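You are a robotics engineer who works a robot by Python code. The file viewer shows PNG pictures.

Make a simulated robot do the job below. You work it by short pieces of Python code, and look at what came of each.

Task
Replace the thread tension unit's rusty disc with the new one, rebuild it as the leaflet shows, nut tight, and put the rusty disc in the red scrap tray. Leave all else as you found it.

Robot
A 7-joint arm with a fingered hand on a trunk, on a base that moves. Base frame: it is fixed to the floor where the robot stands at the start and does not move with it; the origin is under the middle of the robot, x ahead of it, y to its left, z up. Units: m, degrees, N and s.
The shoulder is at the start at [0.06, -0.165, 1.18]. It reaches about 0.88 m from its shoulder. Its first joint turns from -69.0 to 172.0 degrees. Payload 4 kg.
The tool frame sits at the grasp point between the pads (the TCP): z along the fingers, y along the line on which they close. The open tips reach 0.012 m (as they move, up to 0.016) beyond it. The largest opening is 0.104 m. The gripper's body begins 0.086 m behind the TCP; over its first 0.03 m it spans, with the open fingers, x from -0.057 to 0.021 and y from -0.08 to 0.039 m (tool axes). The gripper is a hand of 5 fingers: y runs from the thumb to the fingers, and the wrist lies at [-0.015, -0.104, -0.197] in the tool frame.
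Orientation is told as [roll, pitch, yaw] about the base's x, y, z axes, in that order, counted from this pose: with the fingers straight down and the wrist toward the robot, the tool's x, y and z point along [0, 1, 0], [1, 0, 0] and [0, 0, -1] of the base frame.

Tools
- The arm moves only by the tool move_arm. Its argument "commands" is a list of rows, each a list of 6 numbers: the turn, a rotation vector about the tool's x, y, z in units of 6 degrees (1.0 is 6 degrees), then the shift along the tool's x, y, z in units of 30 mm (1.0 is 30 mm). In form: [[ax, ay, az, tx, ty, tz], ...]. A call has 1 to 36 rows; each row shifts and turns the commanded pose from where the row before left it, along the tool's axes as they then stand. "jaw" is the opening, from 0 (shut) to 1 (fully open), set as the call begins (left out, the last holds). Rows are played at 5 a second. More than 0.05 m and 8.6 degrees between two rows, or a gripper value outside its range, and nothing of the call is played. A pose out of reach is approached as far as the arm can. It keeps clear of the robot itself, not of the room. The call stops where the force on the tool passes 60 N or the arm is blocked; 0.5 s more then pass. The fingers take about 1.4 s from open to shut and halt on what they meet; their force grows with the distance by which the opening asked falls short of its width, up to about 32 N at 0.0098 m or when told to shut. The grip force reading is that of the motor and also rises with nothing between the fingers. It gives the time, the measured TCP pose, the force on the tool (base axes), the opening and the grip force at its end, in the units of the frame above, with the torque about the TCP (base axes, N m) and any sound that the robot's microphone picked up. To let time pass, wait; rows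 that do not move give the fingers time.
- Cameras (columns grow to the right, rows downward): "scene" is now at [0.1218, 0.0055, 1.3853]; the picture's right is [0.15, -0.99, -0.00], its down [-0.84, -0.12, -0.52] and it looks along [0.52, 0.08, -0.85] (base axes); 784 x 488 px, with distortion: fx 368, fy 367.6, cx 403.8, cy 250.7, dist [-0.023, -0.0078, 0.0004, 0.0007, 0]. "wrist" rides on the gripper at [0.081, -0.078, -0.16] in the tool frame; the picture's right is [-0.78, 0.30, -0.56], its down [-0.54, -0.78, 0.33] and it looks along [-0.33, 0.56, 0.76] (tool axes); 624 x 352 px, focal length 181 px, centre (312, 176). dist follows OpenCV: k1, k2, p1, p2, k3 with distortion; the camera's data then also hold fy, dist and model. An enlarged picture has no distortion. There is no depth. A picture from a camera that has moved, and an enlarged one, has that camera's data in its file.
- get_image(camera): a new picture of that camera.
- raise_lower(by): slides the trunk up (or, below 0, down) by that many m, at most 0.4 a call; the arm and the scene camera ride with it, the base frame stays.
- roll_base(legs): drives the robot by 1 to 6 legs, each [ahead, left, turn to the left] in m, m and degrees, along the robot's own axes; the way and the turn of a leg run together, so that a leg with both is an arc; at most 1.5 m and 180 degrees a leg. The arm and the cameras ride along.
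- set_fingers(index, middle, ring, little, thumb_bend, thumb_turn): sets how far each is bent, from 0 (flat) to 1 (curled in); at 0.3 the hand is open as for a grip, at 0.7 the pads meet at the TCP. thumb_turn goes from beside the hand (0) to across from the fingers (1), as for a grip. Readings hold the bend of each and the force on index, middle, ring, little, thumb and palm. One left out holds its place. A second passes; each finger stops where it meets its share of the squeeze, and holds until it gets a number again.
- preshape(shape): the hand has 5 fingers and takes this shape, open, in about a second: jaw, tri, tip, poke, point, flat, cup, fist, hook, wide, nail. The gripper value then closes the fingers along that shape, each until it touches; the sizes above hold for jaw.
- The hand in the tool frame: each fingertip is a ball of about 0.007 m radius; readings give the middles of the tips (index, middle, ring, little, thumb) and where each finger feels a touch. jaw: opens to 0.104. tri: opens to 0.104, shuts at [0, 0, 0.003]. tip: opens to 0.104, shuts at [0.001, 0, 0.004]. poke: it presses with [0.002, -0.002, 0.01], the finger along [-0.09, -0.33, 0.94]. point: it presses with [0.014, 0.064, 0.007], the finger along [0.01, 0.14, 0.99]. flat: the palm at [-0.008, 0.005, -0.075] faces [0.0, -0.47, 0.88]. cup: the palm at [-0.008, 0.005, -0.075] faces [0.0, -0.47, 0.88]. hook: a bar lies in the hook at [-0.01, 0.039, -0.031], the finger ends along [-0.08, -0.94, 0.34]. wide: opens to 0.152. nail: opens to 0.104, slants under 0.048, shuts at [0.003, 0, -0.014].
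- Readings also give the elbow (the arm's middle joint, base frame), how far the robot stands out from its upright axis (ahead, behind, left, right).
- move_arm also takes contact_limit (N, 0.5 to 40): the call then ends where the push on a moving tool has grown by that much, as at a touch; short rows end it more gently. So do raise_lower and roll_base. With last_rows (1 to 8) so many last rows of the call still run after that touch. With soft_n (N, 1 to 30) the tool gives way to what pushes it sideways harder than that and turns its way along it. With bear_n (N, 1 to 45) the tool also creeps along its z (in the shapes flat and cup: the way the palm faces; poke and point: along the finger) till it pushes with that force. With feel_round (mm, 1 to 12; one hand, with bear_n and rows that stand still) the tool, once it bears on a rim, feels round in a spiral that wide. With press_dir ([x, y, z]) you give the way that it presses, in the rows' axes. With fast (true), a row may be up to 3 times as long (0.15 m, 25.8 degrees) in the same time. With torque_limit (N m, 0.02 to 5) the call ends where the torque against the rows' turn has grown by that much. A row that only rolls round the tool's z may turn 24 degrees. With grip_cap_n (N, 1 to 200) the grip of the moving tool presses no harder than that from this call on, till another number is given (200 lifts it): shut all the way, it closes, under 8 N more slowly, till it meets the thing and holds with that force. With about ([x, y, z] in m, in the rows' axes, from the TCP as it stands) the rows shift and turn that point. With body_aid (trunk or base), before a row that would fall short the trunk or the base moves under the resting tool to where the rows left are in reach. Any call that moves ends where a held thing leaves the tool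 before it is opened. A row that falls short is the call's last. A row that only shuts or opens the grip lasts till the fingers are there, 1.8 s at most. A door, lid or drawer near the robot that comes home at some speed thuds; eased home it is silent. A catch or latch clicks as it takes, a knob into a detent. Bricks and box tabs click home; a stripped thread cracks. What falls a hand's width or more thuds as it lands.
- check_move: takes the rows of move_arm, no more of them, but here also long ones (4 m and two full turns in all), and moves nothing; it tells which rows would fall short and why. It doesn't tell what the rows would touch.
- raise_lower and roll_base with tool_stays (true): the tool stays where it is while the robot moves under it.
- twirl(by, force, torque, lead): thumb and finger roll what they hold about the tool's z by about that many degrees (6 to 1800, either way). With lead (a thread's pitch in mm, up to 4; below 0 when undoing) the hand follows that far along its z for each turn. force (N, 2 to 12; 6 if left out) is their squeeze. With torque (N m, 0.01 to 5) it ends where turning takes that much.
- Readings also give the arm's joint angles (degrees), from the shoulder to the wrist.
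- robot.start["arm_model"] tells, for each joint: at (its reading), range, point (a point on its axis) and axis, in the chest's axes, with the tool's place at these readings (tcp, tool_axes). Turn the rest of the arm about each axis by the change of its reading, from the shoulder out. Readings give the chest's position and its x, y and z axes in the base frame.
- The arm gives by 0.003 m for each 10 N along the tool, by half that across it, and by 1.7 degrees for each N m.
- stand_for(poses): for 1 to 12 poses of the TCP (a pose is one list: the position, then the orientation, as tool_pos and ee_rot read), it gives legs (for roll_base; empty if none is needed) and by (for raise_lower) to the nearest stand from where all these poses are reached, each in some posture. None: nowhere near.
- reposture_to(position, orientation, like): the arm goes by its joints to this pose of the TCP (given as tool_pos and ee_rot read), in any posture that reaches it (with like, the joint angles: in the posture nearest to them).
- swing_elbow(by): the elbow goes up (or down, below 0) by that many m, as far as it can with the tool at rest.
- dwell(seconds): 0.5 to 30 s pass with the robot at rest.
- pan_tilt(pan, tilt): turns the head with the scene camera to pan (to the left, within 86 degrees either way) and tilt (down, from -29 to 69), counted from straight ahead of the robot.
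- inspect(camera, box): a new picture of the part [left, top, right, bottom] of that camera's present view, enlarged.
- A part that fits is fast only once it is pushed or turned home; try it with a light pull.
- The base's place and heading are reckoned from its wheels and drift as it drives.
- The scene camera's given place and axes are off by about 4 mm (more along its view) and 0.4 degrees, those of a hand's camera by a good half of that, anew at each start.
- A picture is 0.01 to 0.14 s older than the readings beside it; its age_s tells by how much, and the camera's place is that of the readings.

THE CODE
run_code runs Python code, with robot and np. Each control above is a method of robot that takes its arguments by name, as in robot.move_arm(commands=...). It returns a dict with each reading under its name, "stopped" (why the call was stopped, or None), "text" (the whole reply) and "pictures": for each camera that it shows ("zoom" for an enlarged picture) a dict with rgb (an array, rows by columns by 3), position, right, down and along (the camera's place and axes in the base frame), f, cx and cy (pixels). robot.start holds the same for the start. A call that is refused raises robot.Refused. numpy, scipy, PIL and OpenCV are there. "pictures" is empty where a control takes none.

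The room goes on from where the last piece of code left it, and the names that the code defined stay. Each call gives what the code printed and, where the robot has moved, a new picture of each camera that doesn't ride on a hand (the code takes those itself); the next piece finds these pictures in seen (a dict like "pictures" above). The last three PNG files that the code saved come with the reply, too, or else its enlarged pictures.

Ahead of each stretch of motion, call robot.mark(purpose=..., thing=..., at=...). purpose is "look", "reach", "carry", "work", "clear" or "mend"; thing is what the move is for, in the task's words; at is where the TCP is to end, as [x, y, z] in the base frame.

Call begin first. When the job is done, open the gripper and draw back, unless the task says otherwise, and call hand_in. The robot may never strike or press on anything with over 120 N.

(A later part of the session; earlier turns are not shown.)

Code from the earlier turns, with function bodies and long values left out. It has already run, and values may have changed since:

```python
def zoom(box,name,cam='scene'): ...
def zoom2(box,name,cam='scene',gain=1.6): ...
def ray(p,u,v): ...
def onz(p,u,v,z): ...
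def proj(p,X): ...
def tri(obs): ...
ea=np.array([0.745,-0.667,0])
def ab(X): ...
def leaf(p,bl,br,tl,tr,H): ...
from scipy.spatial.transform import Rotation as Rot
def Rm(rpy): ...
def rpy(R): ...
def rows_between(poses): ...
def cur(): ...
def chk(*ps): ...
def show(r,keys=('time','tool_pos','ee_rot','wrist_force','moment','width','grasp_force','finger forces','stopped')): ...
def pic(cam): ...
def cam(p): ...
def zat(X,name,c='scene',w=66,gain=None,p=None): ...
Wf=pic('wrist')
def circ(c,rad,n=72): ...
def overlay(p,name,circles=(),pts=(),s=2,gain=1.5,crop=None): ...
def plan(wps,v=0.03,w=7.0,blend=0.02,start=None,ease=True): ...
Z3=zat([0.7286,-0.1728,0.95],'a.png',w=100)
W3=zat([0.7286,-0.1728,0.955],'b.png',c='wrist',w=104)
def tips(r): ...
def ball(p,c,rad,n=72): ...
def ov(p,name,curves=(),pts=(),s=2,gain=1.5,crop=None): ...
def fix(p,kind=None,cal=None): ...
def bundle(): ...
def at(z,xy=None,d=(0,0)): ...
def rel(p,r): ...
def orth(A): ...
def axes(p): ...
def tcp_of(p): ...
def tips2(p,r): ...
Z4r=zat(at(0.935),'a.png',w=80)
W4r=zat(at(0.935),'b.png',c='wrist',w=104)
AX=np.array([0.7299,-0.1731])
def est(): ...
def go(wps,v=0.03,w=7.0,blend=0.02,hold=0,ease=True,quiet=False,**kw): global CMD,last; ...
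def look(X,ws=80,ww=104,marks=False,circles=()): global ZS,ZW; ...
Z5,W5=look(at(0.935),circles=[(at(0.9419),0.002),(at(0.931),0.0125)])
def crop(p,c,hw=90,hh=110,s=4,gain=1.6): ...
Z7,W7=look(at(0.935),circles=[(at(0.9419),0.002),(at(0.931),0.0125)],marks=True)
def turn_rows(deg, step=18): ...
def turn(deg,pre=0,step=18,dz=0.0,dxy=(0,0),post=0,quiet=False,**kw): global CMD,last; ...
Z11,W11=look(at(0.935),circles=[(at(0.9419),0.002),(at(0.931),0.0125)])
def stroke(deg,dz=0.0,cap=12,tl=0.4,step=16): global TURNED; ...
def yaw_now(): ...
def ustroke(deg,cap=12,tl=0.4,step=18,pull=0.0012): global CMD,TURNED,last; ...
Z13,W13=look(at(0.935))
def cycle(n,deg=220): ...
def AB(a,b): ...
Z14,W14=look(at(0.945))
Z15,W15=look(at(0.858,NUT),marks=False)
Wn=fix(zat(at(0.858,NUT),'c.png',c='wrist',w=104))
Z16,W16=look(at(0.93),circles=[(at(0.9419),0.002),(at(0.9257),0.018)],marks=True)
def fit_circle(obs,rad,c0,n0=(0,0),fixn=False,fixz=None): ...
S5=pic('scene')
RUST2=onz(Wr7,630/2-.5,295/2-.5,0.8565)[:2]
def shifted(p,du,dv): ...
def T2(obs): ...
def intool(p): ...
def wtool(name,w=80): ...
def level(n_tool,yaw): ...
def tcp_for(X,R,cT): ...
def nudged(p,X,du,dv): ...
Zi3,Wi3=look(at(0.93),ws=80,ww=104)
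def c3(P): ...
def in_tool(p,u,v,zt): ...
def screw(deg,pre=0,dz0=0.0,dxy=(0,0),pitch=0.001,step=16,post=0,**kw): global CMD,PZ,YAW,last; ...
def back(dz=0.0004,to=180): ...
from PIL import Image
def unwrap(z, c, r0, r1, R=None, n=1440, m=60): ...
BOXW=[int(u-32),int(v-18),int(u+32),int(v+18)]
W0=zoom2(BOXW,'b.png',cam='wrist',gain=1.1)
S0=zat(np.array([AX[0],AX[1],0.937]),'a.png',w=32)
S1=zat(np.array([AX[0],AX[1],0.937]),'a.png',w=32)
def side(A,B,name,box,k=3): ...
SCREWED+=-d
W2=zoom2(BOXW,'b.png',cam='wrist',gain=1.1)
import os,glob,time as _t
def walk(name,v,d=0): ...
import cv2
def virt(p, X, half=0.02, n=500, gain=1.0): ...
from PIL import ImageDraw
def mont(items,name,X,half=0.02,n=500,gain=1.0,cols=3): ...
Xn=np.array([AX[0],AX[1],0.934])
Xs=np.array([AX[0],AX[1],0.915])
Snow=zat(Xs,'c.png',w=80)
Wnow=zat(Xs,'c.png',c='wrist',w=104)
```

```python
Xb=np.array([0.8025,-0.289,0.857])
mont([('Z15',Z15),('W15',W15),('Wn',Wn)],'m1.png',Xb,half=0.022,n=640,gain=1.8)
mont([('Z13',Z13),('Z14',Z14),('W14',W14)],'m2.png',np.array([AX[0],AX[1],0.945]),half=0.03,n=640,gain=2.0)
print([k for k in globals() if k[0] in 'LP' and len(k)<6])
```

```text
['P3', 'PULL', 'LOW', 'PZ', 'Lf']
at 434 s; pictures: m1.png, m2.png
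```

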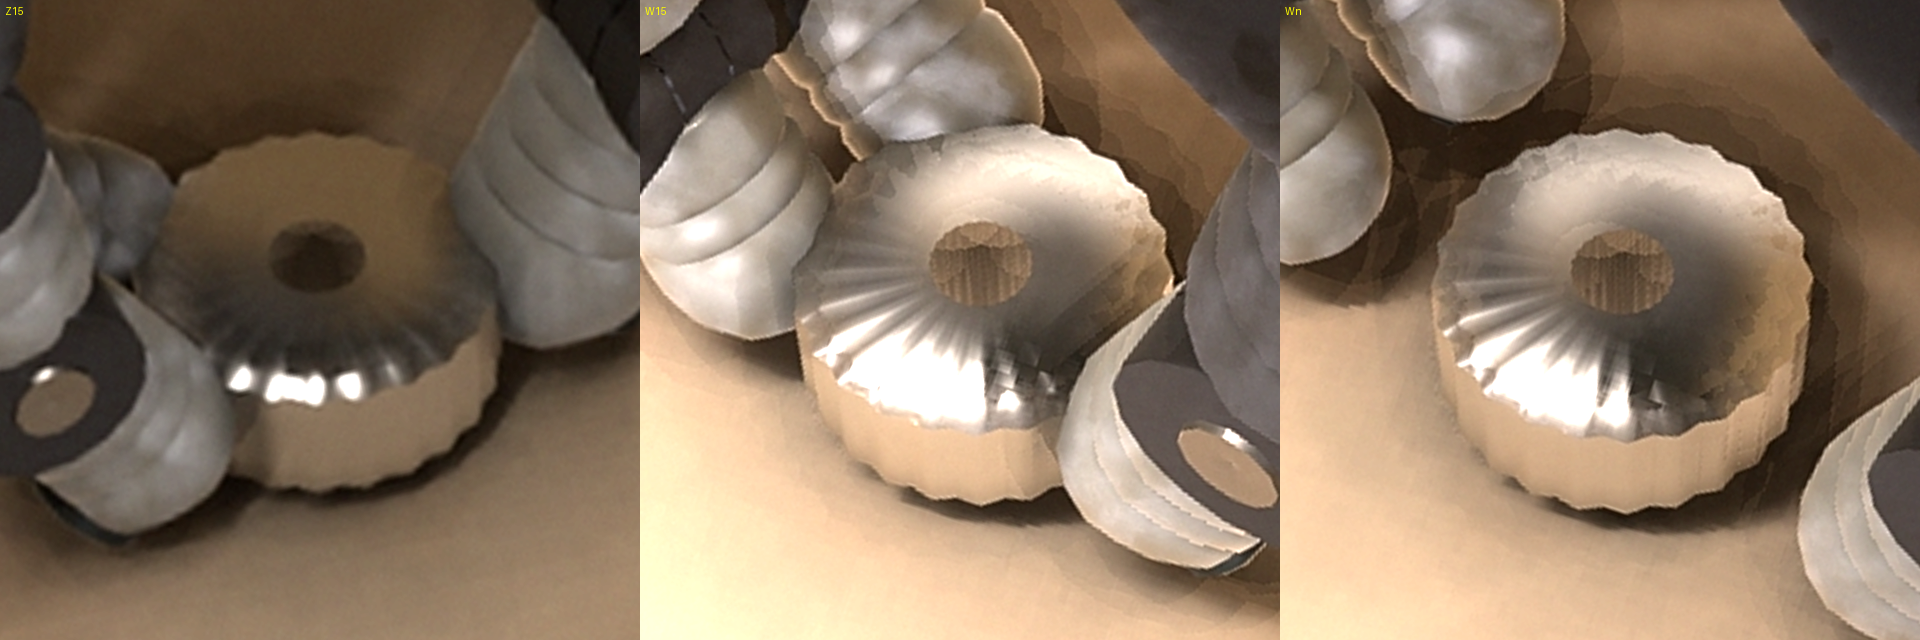

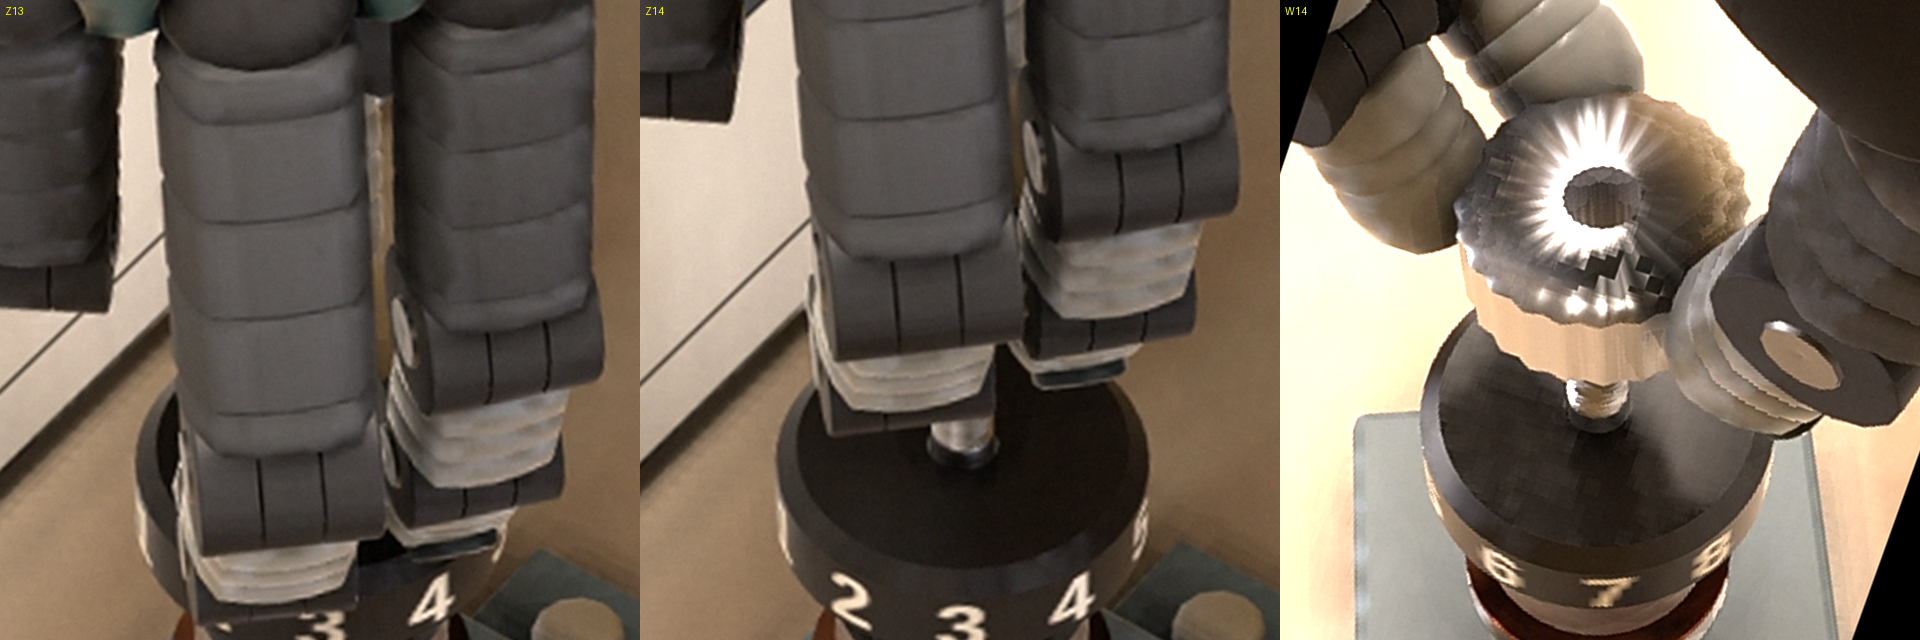

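```python
r,d=back(dz=0.0007,to=180)
r=robot.move_arm(commands=[[0.]*6]*5,jaw=0.0,grip_cap_n=26);last=r;show(r);print(r.get('touch'),r['fingertips'],r.get('mean force'))
Wg0=zoom2(BOXW,'c.png',cam='wrist',gain=1.1)
r,d=screw(-97.5,torque_limit=0.25,post=0,step=7);SCREWED+=-d
Wg1=zoom2(BOXW,'c.png',cam='wrist',gain=1.1)
side(Wg0,Wg1,'m1.png',(140,60,410,300))
print(SCREWED);print(last['text'])
Sg1=zat(np.array([AX[0],AX[1],0.932]),'m2.png',w=48)
```

```text
time: 438.9; tool_pos: [0.7283, -0.171, 0.9409]; ee_rot: [-0.3, 0.1, -179.7]; wrist_force: [0.0, 0.5, 0.3]; moment: [-0.01, 0.02, -0.01]; width: 0.0375; grasp_force: 0.0; finger forces: [0.0, 0.0, 0.1, 0.0, 0.0, 0.1]; stopped: None
   yaw 180.0 PZ 0.9355 mean None touch None
time: 441.1; tool_pos: [0.7286, -0.1709, 0.9416]; ee_rot: [0.0, 0.1, -179.8]; wrist_force: [2.2, -0.3, 0.0]; moment: [-0.01, 0.0, 0.03]; width: 0.0133; grasp_force: 26.1; finger forces: [11.4, 12.4, 0.0, 0.1, 25.3, 0.0]; stopped: None
[[0.0075, 0.0094, 0.0039], [-0.0077, 0.0087, 0.0042], None, None, [0.0004, -0.0128, 0.0025]] [[0.0106, 0.0124, 0.0038], [-0.0104, 0.0135, 0.0028], [-0.0249, -0.0062, -0.0631], [-0.0367, -0.0061, -0.0691], [-0.0009, -0.0175, 0.0028]] [0.72, -0.12, 0.36]
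time: 443.9; tool_pos: [0.7283, -0.1709, 0.9415]; ee_rot: [-0.4, -0.2, 137.5]; wrist_force: [0.2, 1.1, -0.7]; moment: [0.0, 0.03, 0.35]; width: 0.0126; grasp_force: 25.7; finger forces: [18.7, 13.7, 0.1, 0.0, 25.9, 0.0]; stopped: stopped in row 8: the torque grew by the amount asked; the commanded pose is now the measured one
   yaw 137.5 PZ 0.9353 mean None touch [[0.0054, 0.0103, 0.0043], [-0.0087, 0.0086, 0.0037], None, None, [0.0025, -0.013, 0.003]]
2100.0
time: 443.9
tool_pos: [0.7283, -0.1709, 0.9415]
ee_rot: [-0.4, -0.2, 137.5]
wrist_force: [0.2, 1.1, -0.7]
moment: [0.0, 0.03, 0.35]
width: 0.0126
grasp_force: 25.7
shape: tri
bend: [0.65, 0.66, 1.0, 1.0, 0.62, 1.0]
finger forces: [18.7, 13.7, 0.1, 0.0, 25.9, 0.0]
fingertips: [[0.0072, 0.0138, 0.0045], [-0.0104, 0.0135, 0.0028], [-0.0259, -0.0041, -0.0654], [-0.0372, -0.0054, -0.0701], [0.0026, -0.0187, 0.0036]]
touch: [[0.0054, 0.0103, 0.0043], [-0.0087, 0.0086, 0.0037], -, -, [0.0025, -0.013, 0.003]]
joint angles: [81.4, 61.0, -85.5, 77.3, 123.6, -88.8, -95.6]
elbow: [0.567, -0.4379, 1.1612]
joints allow a turn about the tool's z of: [240.0, -90.0]
trunk travel left (down, up): [-0.684, 0.226]
robot x, y, heading: [0.1459, -0.1444, 27.5]
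stands out: [0.605, 0.24, 0.24, 0.521]
chest position: [0.1491, -0.1488, 1.1899]
chest axes: [[0.8878, 0.4603, -0.0026], [-0.4603, 0.8878, 0.0036], [0.004, -0.002, 1.0]]
head pan, tilt: [-27.1, 48.1]
stopped in row 8: the torque grew by the amount asked; the commanded pose is now the measured one
at 444 s; pictures: scene, c.png, m1.png, m2.png
```

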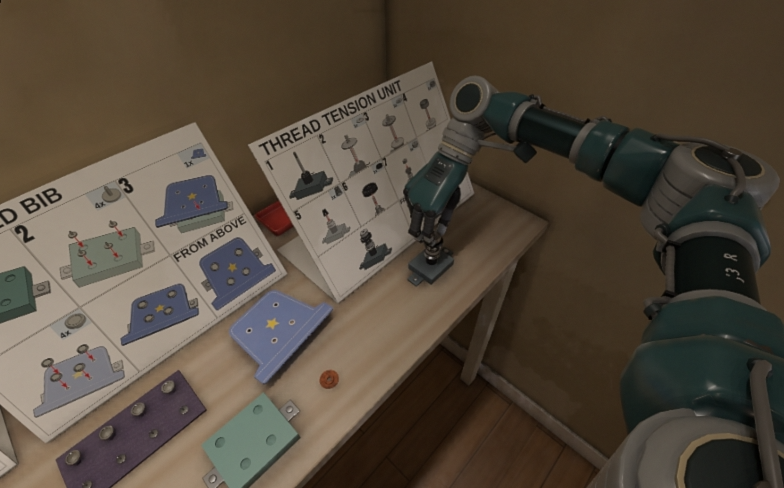

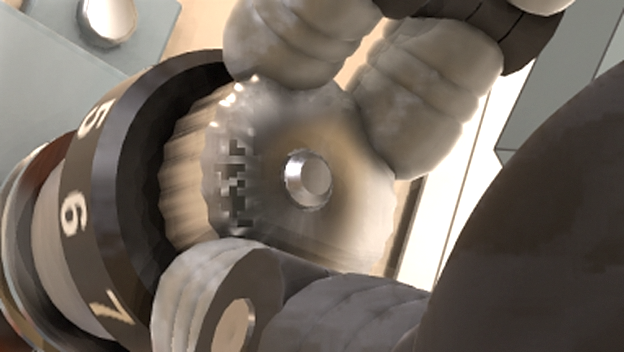

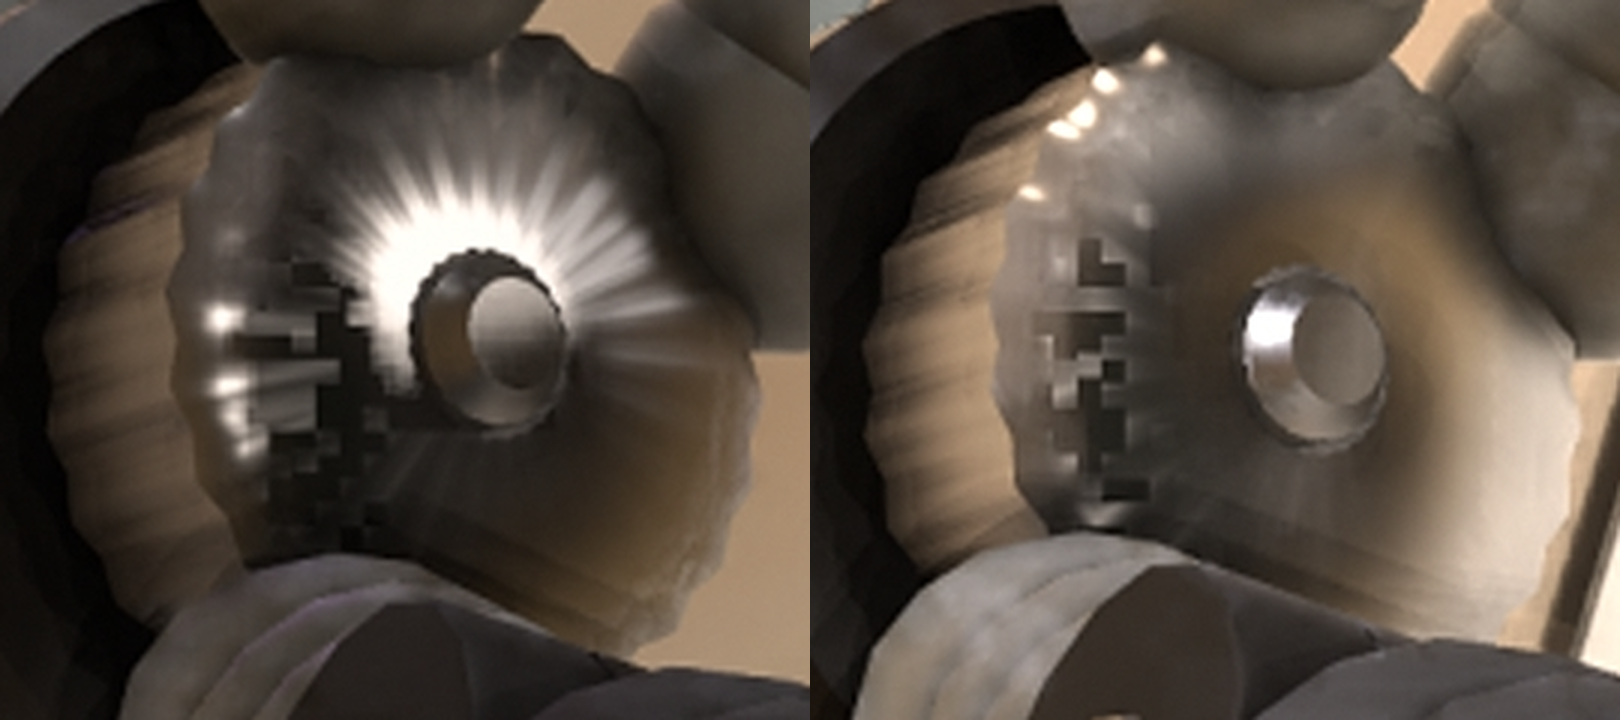

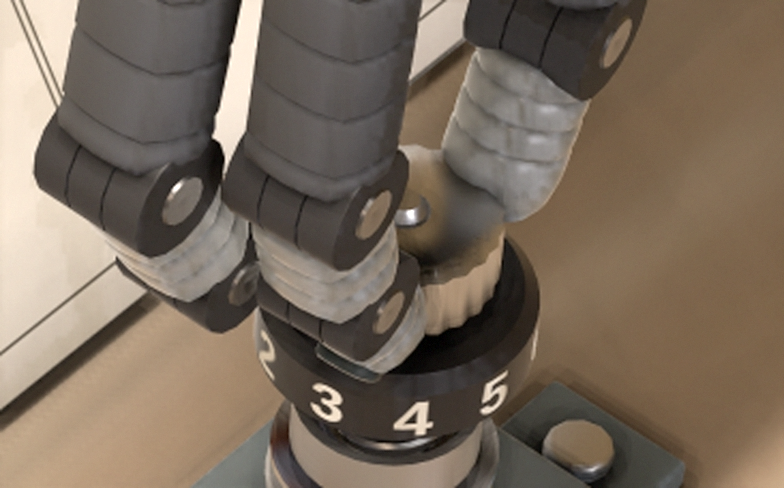

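```python
ZT1=zoom2([225,170,345,245],'m1.png',gain=1.8)
ZR=zat(np.array([RUST2[0],RUST2[1],0.853]),'m2.png',w=60)
im=np.clip(np.array(robot.start['pictures']['scene']['rgb'])*1.6,0,255).astype(np.uint8);Image.fromarray(im).resize((1568,976),Image.LANCZOS).save('m3.png')
print(RUST2)
```

```text
[ 0.4975 -0.0076]
at 444 s; pictures: m1.png, m2.png, m3.png
```

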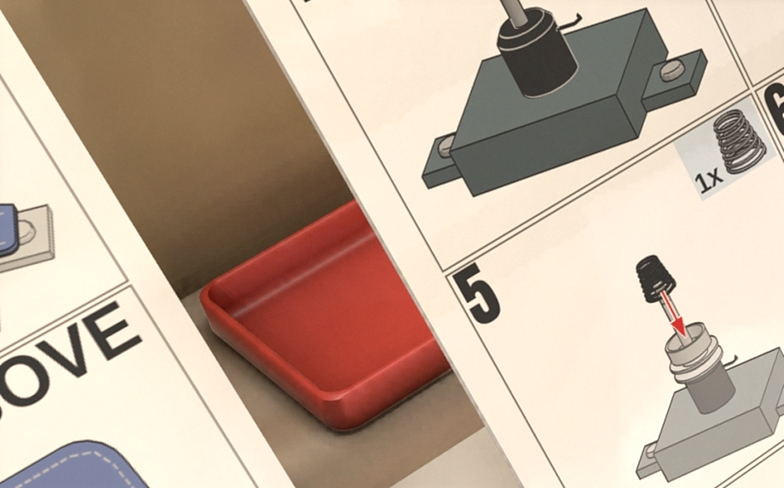

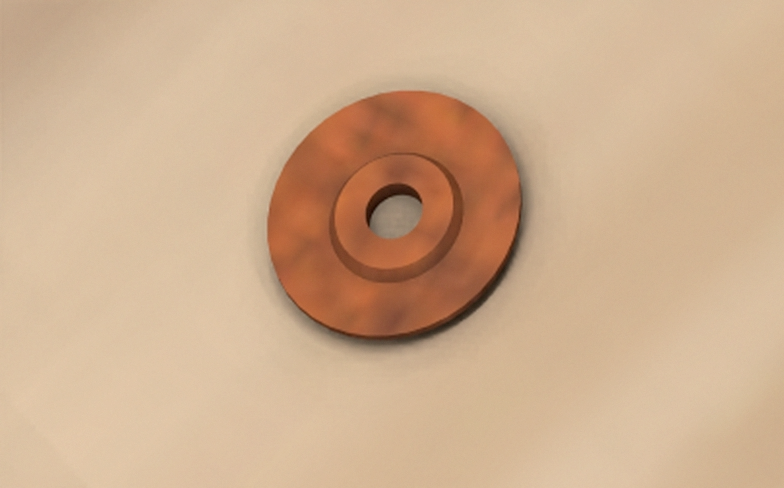

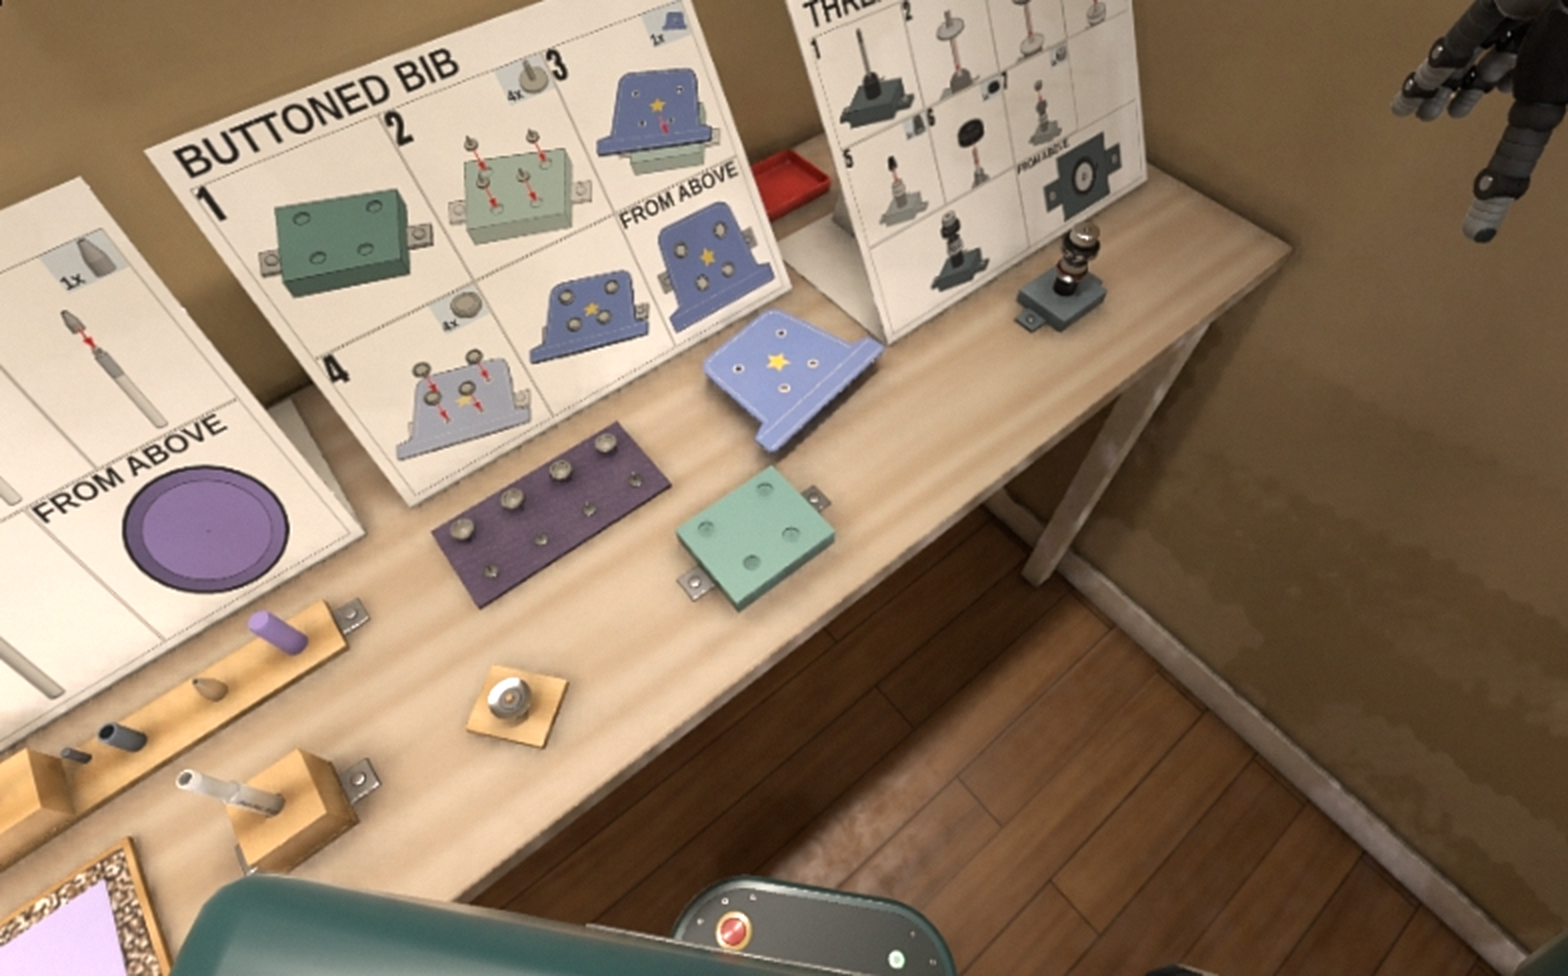

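```python
Sc=pic('scene');St=robot.start['pictures']['scene']
for zt in (0.865,0.870,0.875):
    print(zt,'BL',ab(onz(ZT1,200,296,zt)),'FL',ab(onz(ZT1,332,400,zt)),'BR',ab(onz(St,394,74.5,zt)),'FR',ab(onz(St,415,90,zt)))
print('FL bottom',ab(onz(ZT1,342,432,0.850)))
im=np.clip(np.array(S5['rgb'])*1.6,0,255).astype(np.uint8);Image.fromarray(im).resize((1568,976),Image.LANCZOS).save('m1.png')
im=np.clip(np.array(Sc['rgb'])*1.8,0,255).astype(np.uint8);Image.fromarray(im).resize((1568,976),Image.LANCZOS).save('m2.png')
im=np.clip(np.array(Wf['rgb'])*1.1,0,255).astype(np.uint8);Image.fromarray(im).resize((1248,704),Image.LANCZOS).save('m3.png')
```

```text
0.865 BL [0.5046 0.724  0.865 ] FL [0.5057 0.6497 0.865 ] BR [0.5867 0.7259 0.865 ] FR [0.5858 0.6483 0.865 ]
0.87 BL [0.5026 0.7182 0.87  ] FL [0.5037 0.6445 0.87  ] BR [0.5819 0.7198 0.87  ] FR [0.581  0.6429 0.87  ]
0.875 BL [0.5006 0.7123 0.875 ] FL [0.5016 0.6393 0.875 ] BR [0.5771 0.7136 0.875 ] FR [0.5762 0.6375 0.875 ]
FL bottom [0.5053 0.6503 0.85  ]
at 444 s; pictures: m1.png, m2.png, m3.png
```

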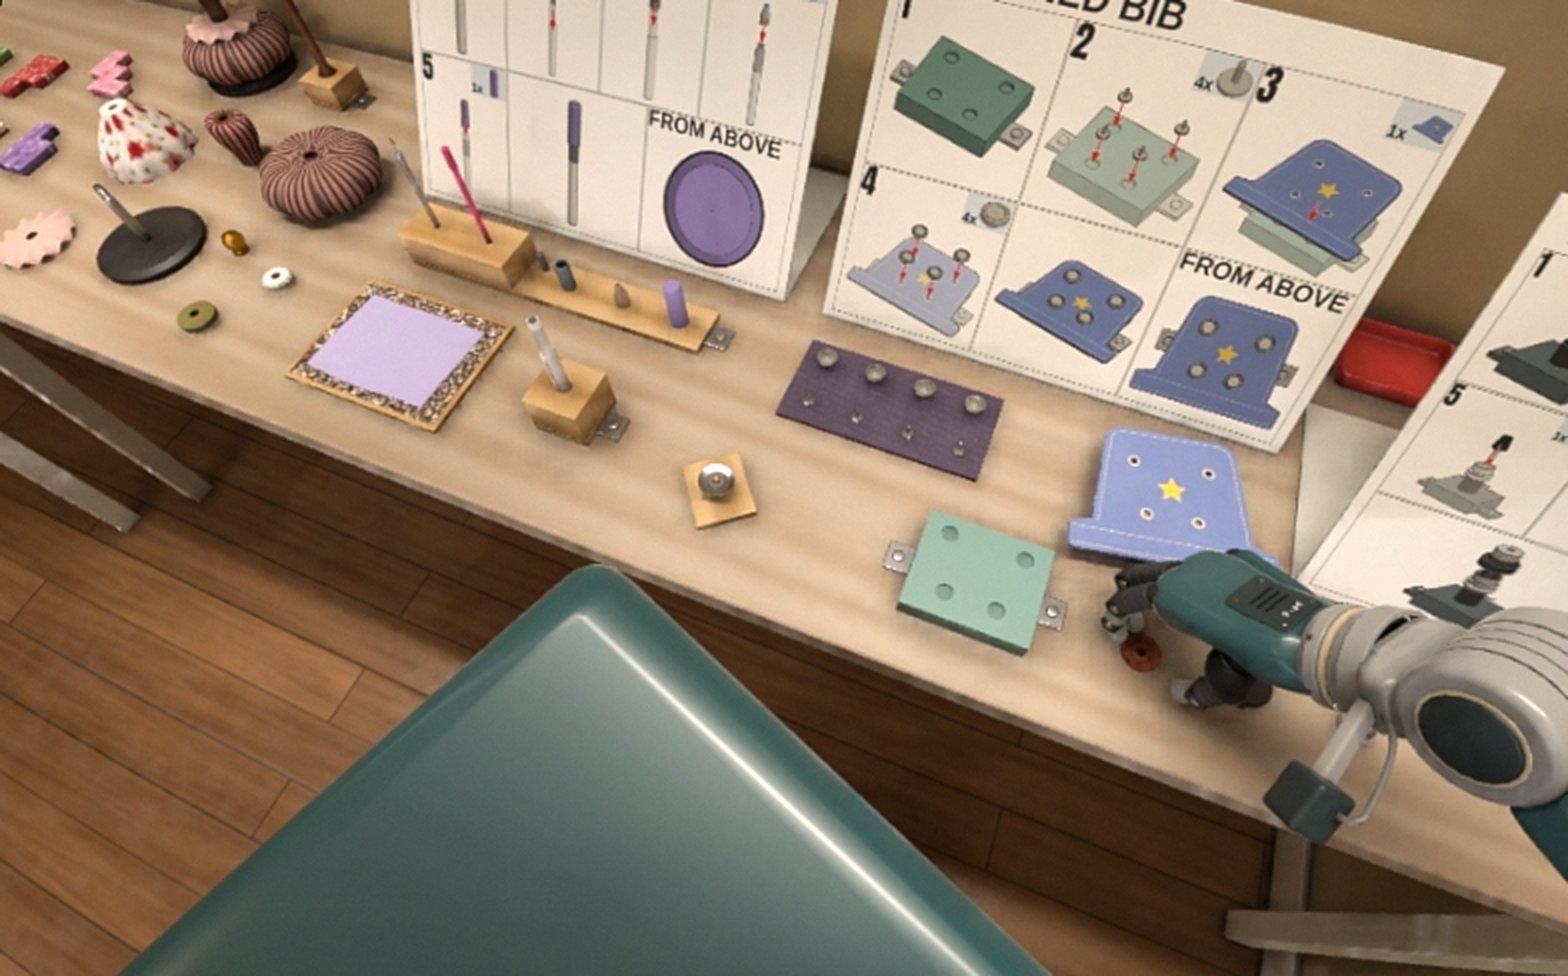

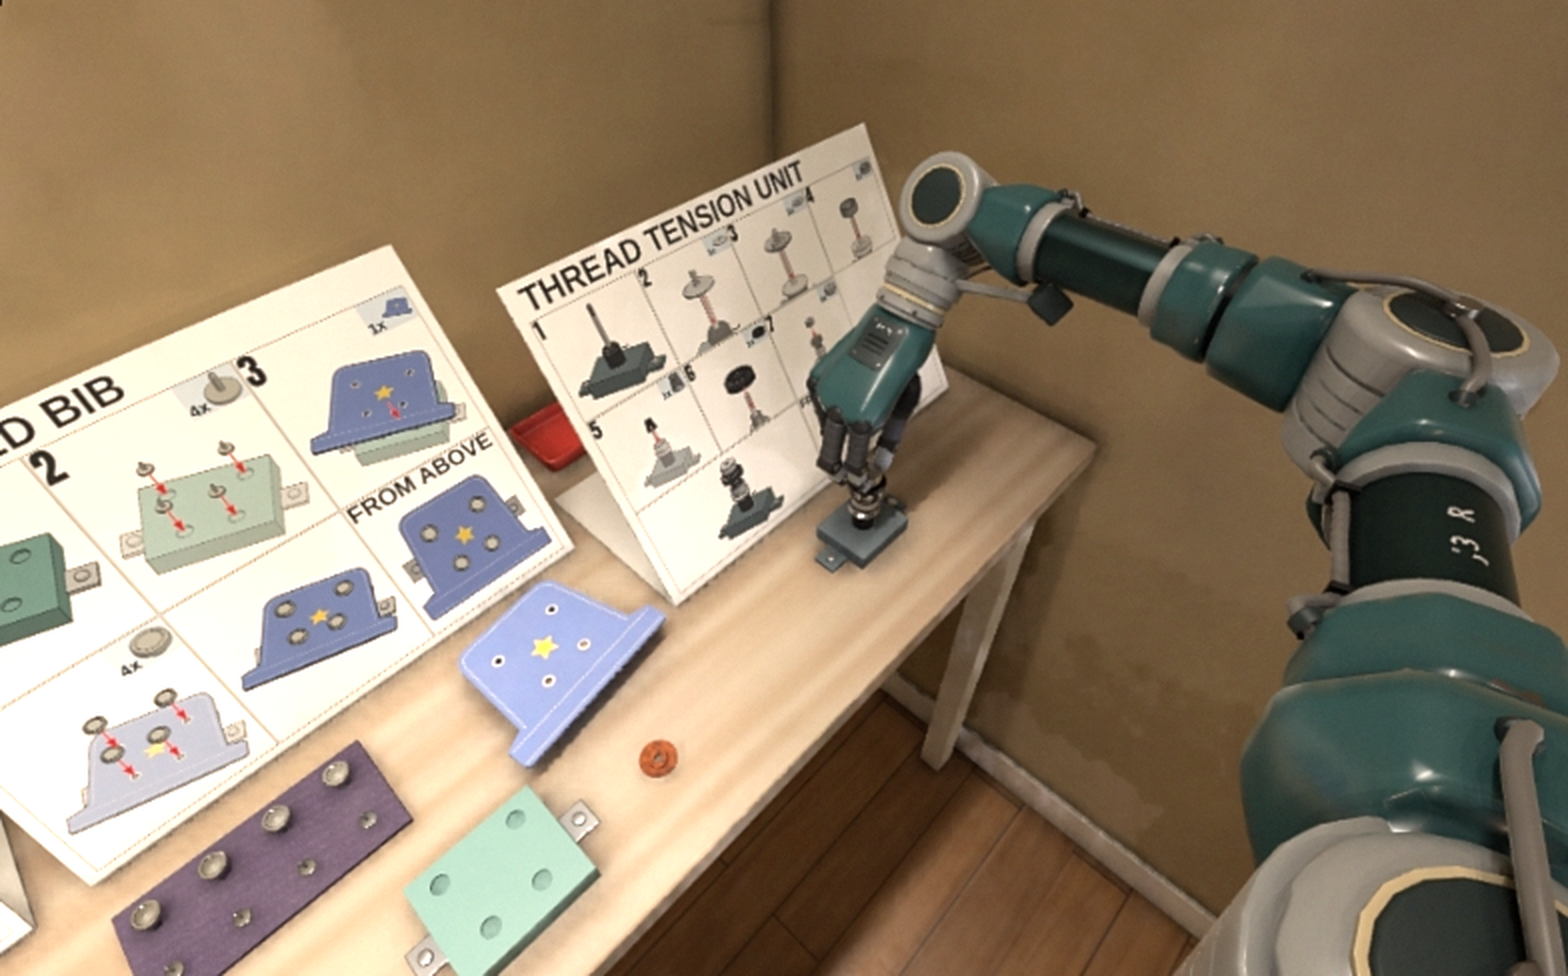

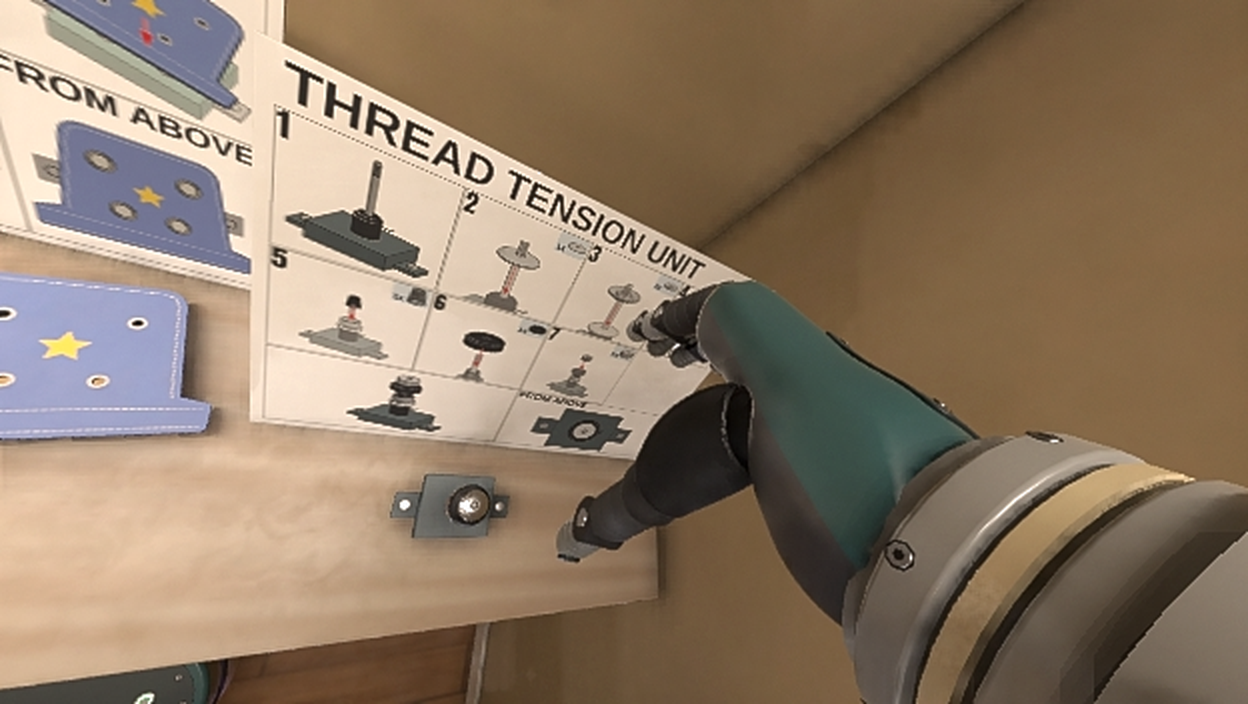

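```python
h=lambda u,v:(u/2-0.5,v/2-0.5)
BLt,BRt,TLt,TRt=leaf(Sc,h(677,603),h(947,390),h(497,290),h(864,124),0.851)
print('thread',[ab(x) for x in (BLt,BRt,TLt,TRt)])
X,e=tri([(Sc,*h(497,290)),(Wf,*h(256,32))]);print('thread TL tri',ab(X),e)
X,e=tri([(Sc,*h(677,603)),(Wf,*h(251,421))]);print('thread BL tri',ab(X),e)
BLb,BRb=onz(Sc,*h(92,884),0.851),onz(Sc,*h(573,549),0.851)
e_=(BRb-BLb)/np.linalg.norm(BRb-BLb);o,d=ray(Sc,*h(390,246));TRb=o+d*((BRb-o)@e_)/(d@e_)
print('bib',ab(BLb),ab(BRb),ab(TRb))
X,e=tri([(Sc,*h(390,246)),(S5,*h(1503,68))]);print('bib TR tri',ab(X),e)
print('plate corner',ab(onz(Sc,*h(556,500),0.852)))
def vplane(p,q):
    o,d=ray(p,*q);return o[:2],d[:2]/np.linalg.norm(d[:2])
for q1 in [h(771,5),h(776,150)]:
  for q2 in [h(1020,3),h(700,247)]:
    o1,d1=vplane(Sc,q1);o2,d2=vplane(Wf,q2)
    t=np.linalg.solve(np.c_[d1,-d2],o2-o1);P=o1+t[0]*d1;print('corner',ab(np.r_[P,0]))
print('bench back edge',ab(onz(ZT1,181,298,0.85)),ab(onz(St,*h(826,135),0.85)),ab(onz(St,*h(290,400),0.85)))
print('bench right edge',ab(onz(Sc,*h(1097,443),0.85)),ab(onz(Sc,*h(950,367),0.85)))
print('front edge',ab(onz(Sc,*h(620,950),0.85)),ab(onz(Sc,*h(880,675),0.85)))
print('leg',ab(onz(Sc,*h(935,768),0.0)))
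print('robot',ab(np.array([0.146,-0.144,0])),'shoulder',ab(np.array([0.277,-0.263,1.18])))
am=robot.start['arm_model'];print(am)
```

```text
thread [array([0.4839, 0.4298, 0.851 ]), array([0.8939, 0.4215, 0.851 ]), array([0.487 , 0.5849, 1.1071]), array([0.8969, 0.5677, 1.1125])]
thread TL tri [0.4793 0.5679 1.1195] [array([-1.1, -1.1]), array([0.5, 2.5])]
thread BL tri [0.4783 0.4239 0.8638] [array([-1.2, -0.2]), array([0.7, 1.1])]
bib [0.0382 0.559  0.851 ] [0.4576 0.5513 0.851 ] [0.4602 0.6943 1.1143]
bib TR tri [0.4726 0.7367 1.0926] [array([0.4, 0.6]), array([ 0.3, -0.9])]
plate corner [0.4834 0.616  0.852 ]
corner [0.8108 0.6083 0.    ]
corner [0.7764 0.5742 0.    ]
corner [0.8073 0.6045 0.    ]
corner [0.7736 0.5711 0.    ]
bench back edge [0.5057 0.7455 0.85  ] [0.6562 0.7393 0.85  ] [-0.0102  0.7452  0.85  ]
bench right edge [0.9312 0.2479 0.85  ] [0.9334 0.4445 0.85  ]
front edge [0.2758 0.2497 0.85  ] [0.5508 0.2489 0.85  ]
leg [0.8666 0.2872 0.    ]
robot [ 0.2048 -0.0099  0.    ] shoulder [ 0.3818 -0.0112  1.18  ]
{'at': [67.63, 54.22, -27.33, 103.19, 61.58, -104.06, 27.28], 'range': [[-66.0, 170.0], [-23.0, 147.0], [-147.0, 147.0], [2.0, 144.0], [-164.0, 164.0], [-115.0, 115.0], [-172.0, 172.0]], 'point': [[0.0572, -0.0911, 0.0004], [0.0572, -0.1611, 0.0006], [0.1124, -0.2439, -0.0217], [0.2548, -0.4317, -0.0601], [0.3237, -0.4004, 0.0117], [0.4411, -0.3027, 0.1667], [0.4743, -0.3029, 0.1229]], 'axis': [[0.0, -1.0, 0.0033], [-0.3784, -0.0031, -0.9256], [0.5412, -0.812, -0.2185], [-0.4934, -0.5171, 0.6994], [0.5395, 0.4488, 0.7124], [0.3652, -0.8871, 0.2822], [0.6049, -0.0043, -0.7963]], 'slides': [False, False, False, False, False, False, False], 'tcp': [0.5463, -0.2888, -0.0302], 'tool_axes': [[-0.0003, 1.0, -0.0057], [1.0, 0.0003, 0.0039], [0.0039, -0.0057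, -1.0]]}
at 444 s; pictures: none, as the robot has not moved
```

```python
for q in [(965,748),(1100,858),(1190,938)]: print('skirting foot',ab(onz(Sc,*h(*q),0.0)))
for q in [(1075,578),(1300,790),(1500,960)]: print('skirting foot (start)',ab(onz(St,*h(*q),0.0)))
for aw in (0.96,0.98,1.0,1.02):
    out=[]
    for q in [h(771,5),h(776,150)]:
        o,d=ray(Sc,*q);P=o+d*(aw-o@ea)/(d@ea);out.append(np.round(ab(P),3))
    print(aw,out)
Zk=zoom2([420,320,620,445],'m1.png',gain=2.5)
AP=np.array(am['point']);AA=np.array(am['axis']);AA/=np.linalg.norm(AA,axis=1)[:,None];Q0=np.array(am['at'])
T0=np.array(am['tcp']);RT0=orth(np.array(am['tool_axes']).T)
def fk(q,cp,cR):
    R=np.eye(3);t=np.zeros(3);pts=[];axs=[]
    for i in range(7):
        pts.append(R@AP[i]+t);axs.append(R@AA[i])
        Ri=Rot.from_rotvec(AA[i]*np.radians(q[i]-Q0[i])).as_matrix()
        t=R@(AP[i]-Ri@AP[i])+t;R=R@Ri
    return cp+np.array(pts)@cR.T,np.array(axs)@cR.T,cp+cR@(R@T0+t),cR@R@RT0
def state(r): return np.array(r['joint angles']),np.array(r['chest position']),np.array(r['chest axes']).T
q,cp,cR=state(last);pts,axs,t,R=fk(q,cp,cR);print(t,rpy(R),pts[3],last['tool_pos'],last['elbow'])
print('wrist in tool',R.T@(pts[5]-t),'axis7',R.T@axs[6])
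```

```text
skirting foot [0.9392 0.2667 0.    ]
skirting foot [ 0.9299 -0.032   0.    ]
skirting foot [ 0.9143 -0.2094  0.    ]
skirting foot (start) [0.9351 0.2464 0.    ]
skirting foot (start) [ 0.9177 -0.2906  0.    ]
skirting foot (start) [ 0.9353 -0.6663 -0.    ]
0.96 [array([0.96 , 0.756, 1.174]), array([0.96 , 0.756, 1.015])]
0.98 [array([0.98 , 0.776, 1.167]), array([0.98 , 0.776, 1.003])]
1.0 [array([1.   , 0.796, 1.16 ]), array([1.   , 0.795, 0.992])]
1.02 [array([1.02 , 0.816, 1.154]), array([1.02 , 0.815, 0.98 ])]
[ 0.7252 -0.1709  0.944 ] [ -0.4625  -0.0719 137.3982] [ 0.5666 -0.4378  1.1639] [0.7283, -0.1709, 0.9415] [0.567, -0.4379, 1.1612]
wrist in tool [-0.015  -0.1045 -0.1972] axis7 [0.0001 0.6019 0.7987]
at 444 s; pictures: m1.png
```

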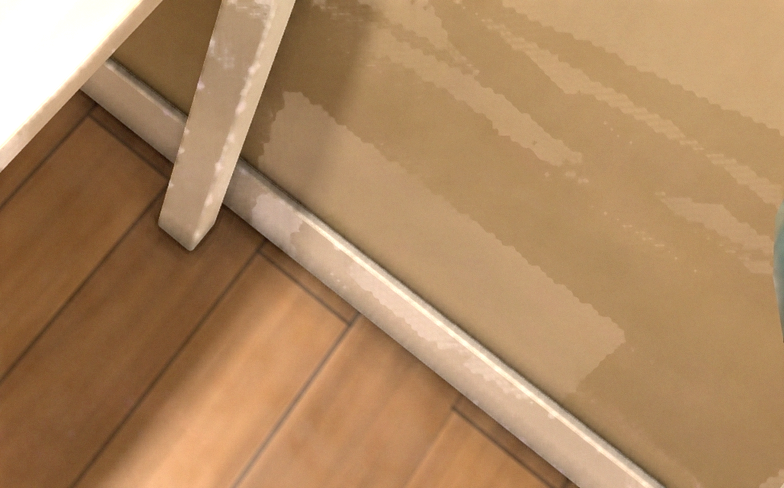

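```python
for q_ in [(80,92),(262,236),(565,485)]: print('foot',ab(onz(Zk,*q_,0.0)))
WR=np.array([-0.015,-0.1045,-0.1972]);A7=np.array([0,0.6019,0.7987])
# balls in the tool frame (nail shape, nearly shut)
HB=[((0.003,0.018,-0.0147),0.010),((0.003,-0.018,-0.0147),0.010),((0.003,0.037,-0.02),0.012),((0.002,-0.042,-0.022),0.012),
    ((0.008,0.052,-0.045),0.013),((0.0,-0.046,-0.045),0.014),((0.0,-0.047,-0.07),0.021),((-0.005,-0.045,-0.095),0.025),
    ((0.010,0.040,-0.07),0.014),((-0.012,0.030,-0.05),0.014),((-0.030,0.026,-0.05),0.014),((-0.046,0.020,-0.055),0.013),((-0.012,0.0,-0.052),0.012),((-0.04,-0.005,-0.06),0.013),
    ((0.006,0.022,-0.092),0.019),((-0.016,0.022,-0.092),0.019),((-0.039,0.018,-0.095),0.019),
    ((0.000,-0.010,-0.105),0.025),((-0.033,-0.010,-0.105),0.025),((-0.005,-0.038,-0.115),0.029),((-0.028,-0.038,-0.115),0.027),
    (tuple(WR+A7*0.085),0.034),(tuple(WR+A7*0.06),0.039),(tuple(WR+A7*0.035),0.039),
    ((0.087,-0.088,-0.173),0.028),((0.05,-0.08,-0.16),0.014),((0.03,-0.07,-0.15),0.014)]
HC=np.array([b[0] for b in HB]);HR=np.array([b[1] for b in HB])
def balls(q,cp,cR):
    pts,axs,t,R=fk(q,cp,cR)
    C=[t+HC@R.T];Rr=[HR]
    w=pts[5];e=pts[3];s=pts[1]
    C.append(np.array([w+axs[5]*0.018,w-axs[5]*0.018]));Rr.append(np.array([0.045,0.045]))
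    f=np.array([0.15,0.25,0.35,0.45,0.55,0.65,0.75,0.85,1.0]);C.append(w+(e-w)*f[:,None]);Rr.append(np.array([0.043,0.043,0.04,0.04,0.046,0.05,0.053,0.058,0.07]))
    f=np.array([0.25,0.5,0.75]);C.append(e+(s-e)*f[:,None]);Rr.append(np.array([0.06,0.06,0.065]))
    return np.vstack(C),np.concatenate(Rr),t,R
def drawballs(p,C,Rr,name,k=2,gain=1.7):
    im=Image.fromarray(np.clip(np.array(p['rgb'])*gain,0,255).astype(np.uint8));im=im.resize((im.width*k,im.height*k),Image.LANCZOS);dr=ImageDraw.Draw(im)
    for c,rad in zip(C,Rr):
        o=np.array(p['position']);a=(c-o)/np.linalg.norm(c-o);u=np.cross(a,[0.3,0.2,1]);u/=np.linalg.norm(u);v=np.cross(a,u)
        P=[tuple((np.array(proj(p,c+rad*(np.cos(x)*u+np.sin(x)*v)))+0.5)*k) for x in np.linspace(0,2*np.pi,25)]
        dr.line(P,fill=(0,255,0))
    im.save(name)
C,Rr,t,R=balls(q,cp,cR)
Za=zoom2([380,50,700,250],'m1.png')
drawballs(Za,C+(np.array(last['tool_pos'])-t),Rr,'m1.png')
# the hand alone, in an earlier picture with the nail shape
t_,R_=tcp_of(Wi3.get('raw',Wi3))
drawballs(Zi3,t_+HC@R_.T,HR,'m2.png')
```

```text
foot [0.9276 0.4705 0.    ]
foot [0.9262 0.2327 0.    ]
foot [ 0.917  -0.1008 -0.    ]
at 444 s; pictures: m1.png, m2.png
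```

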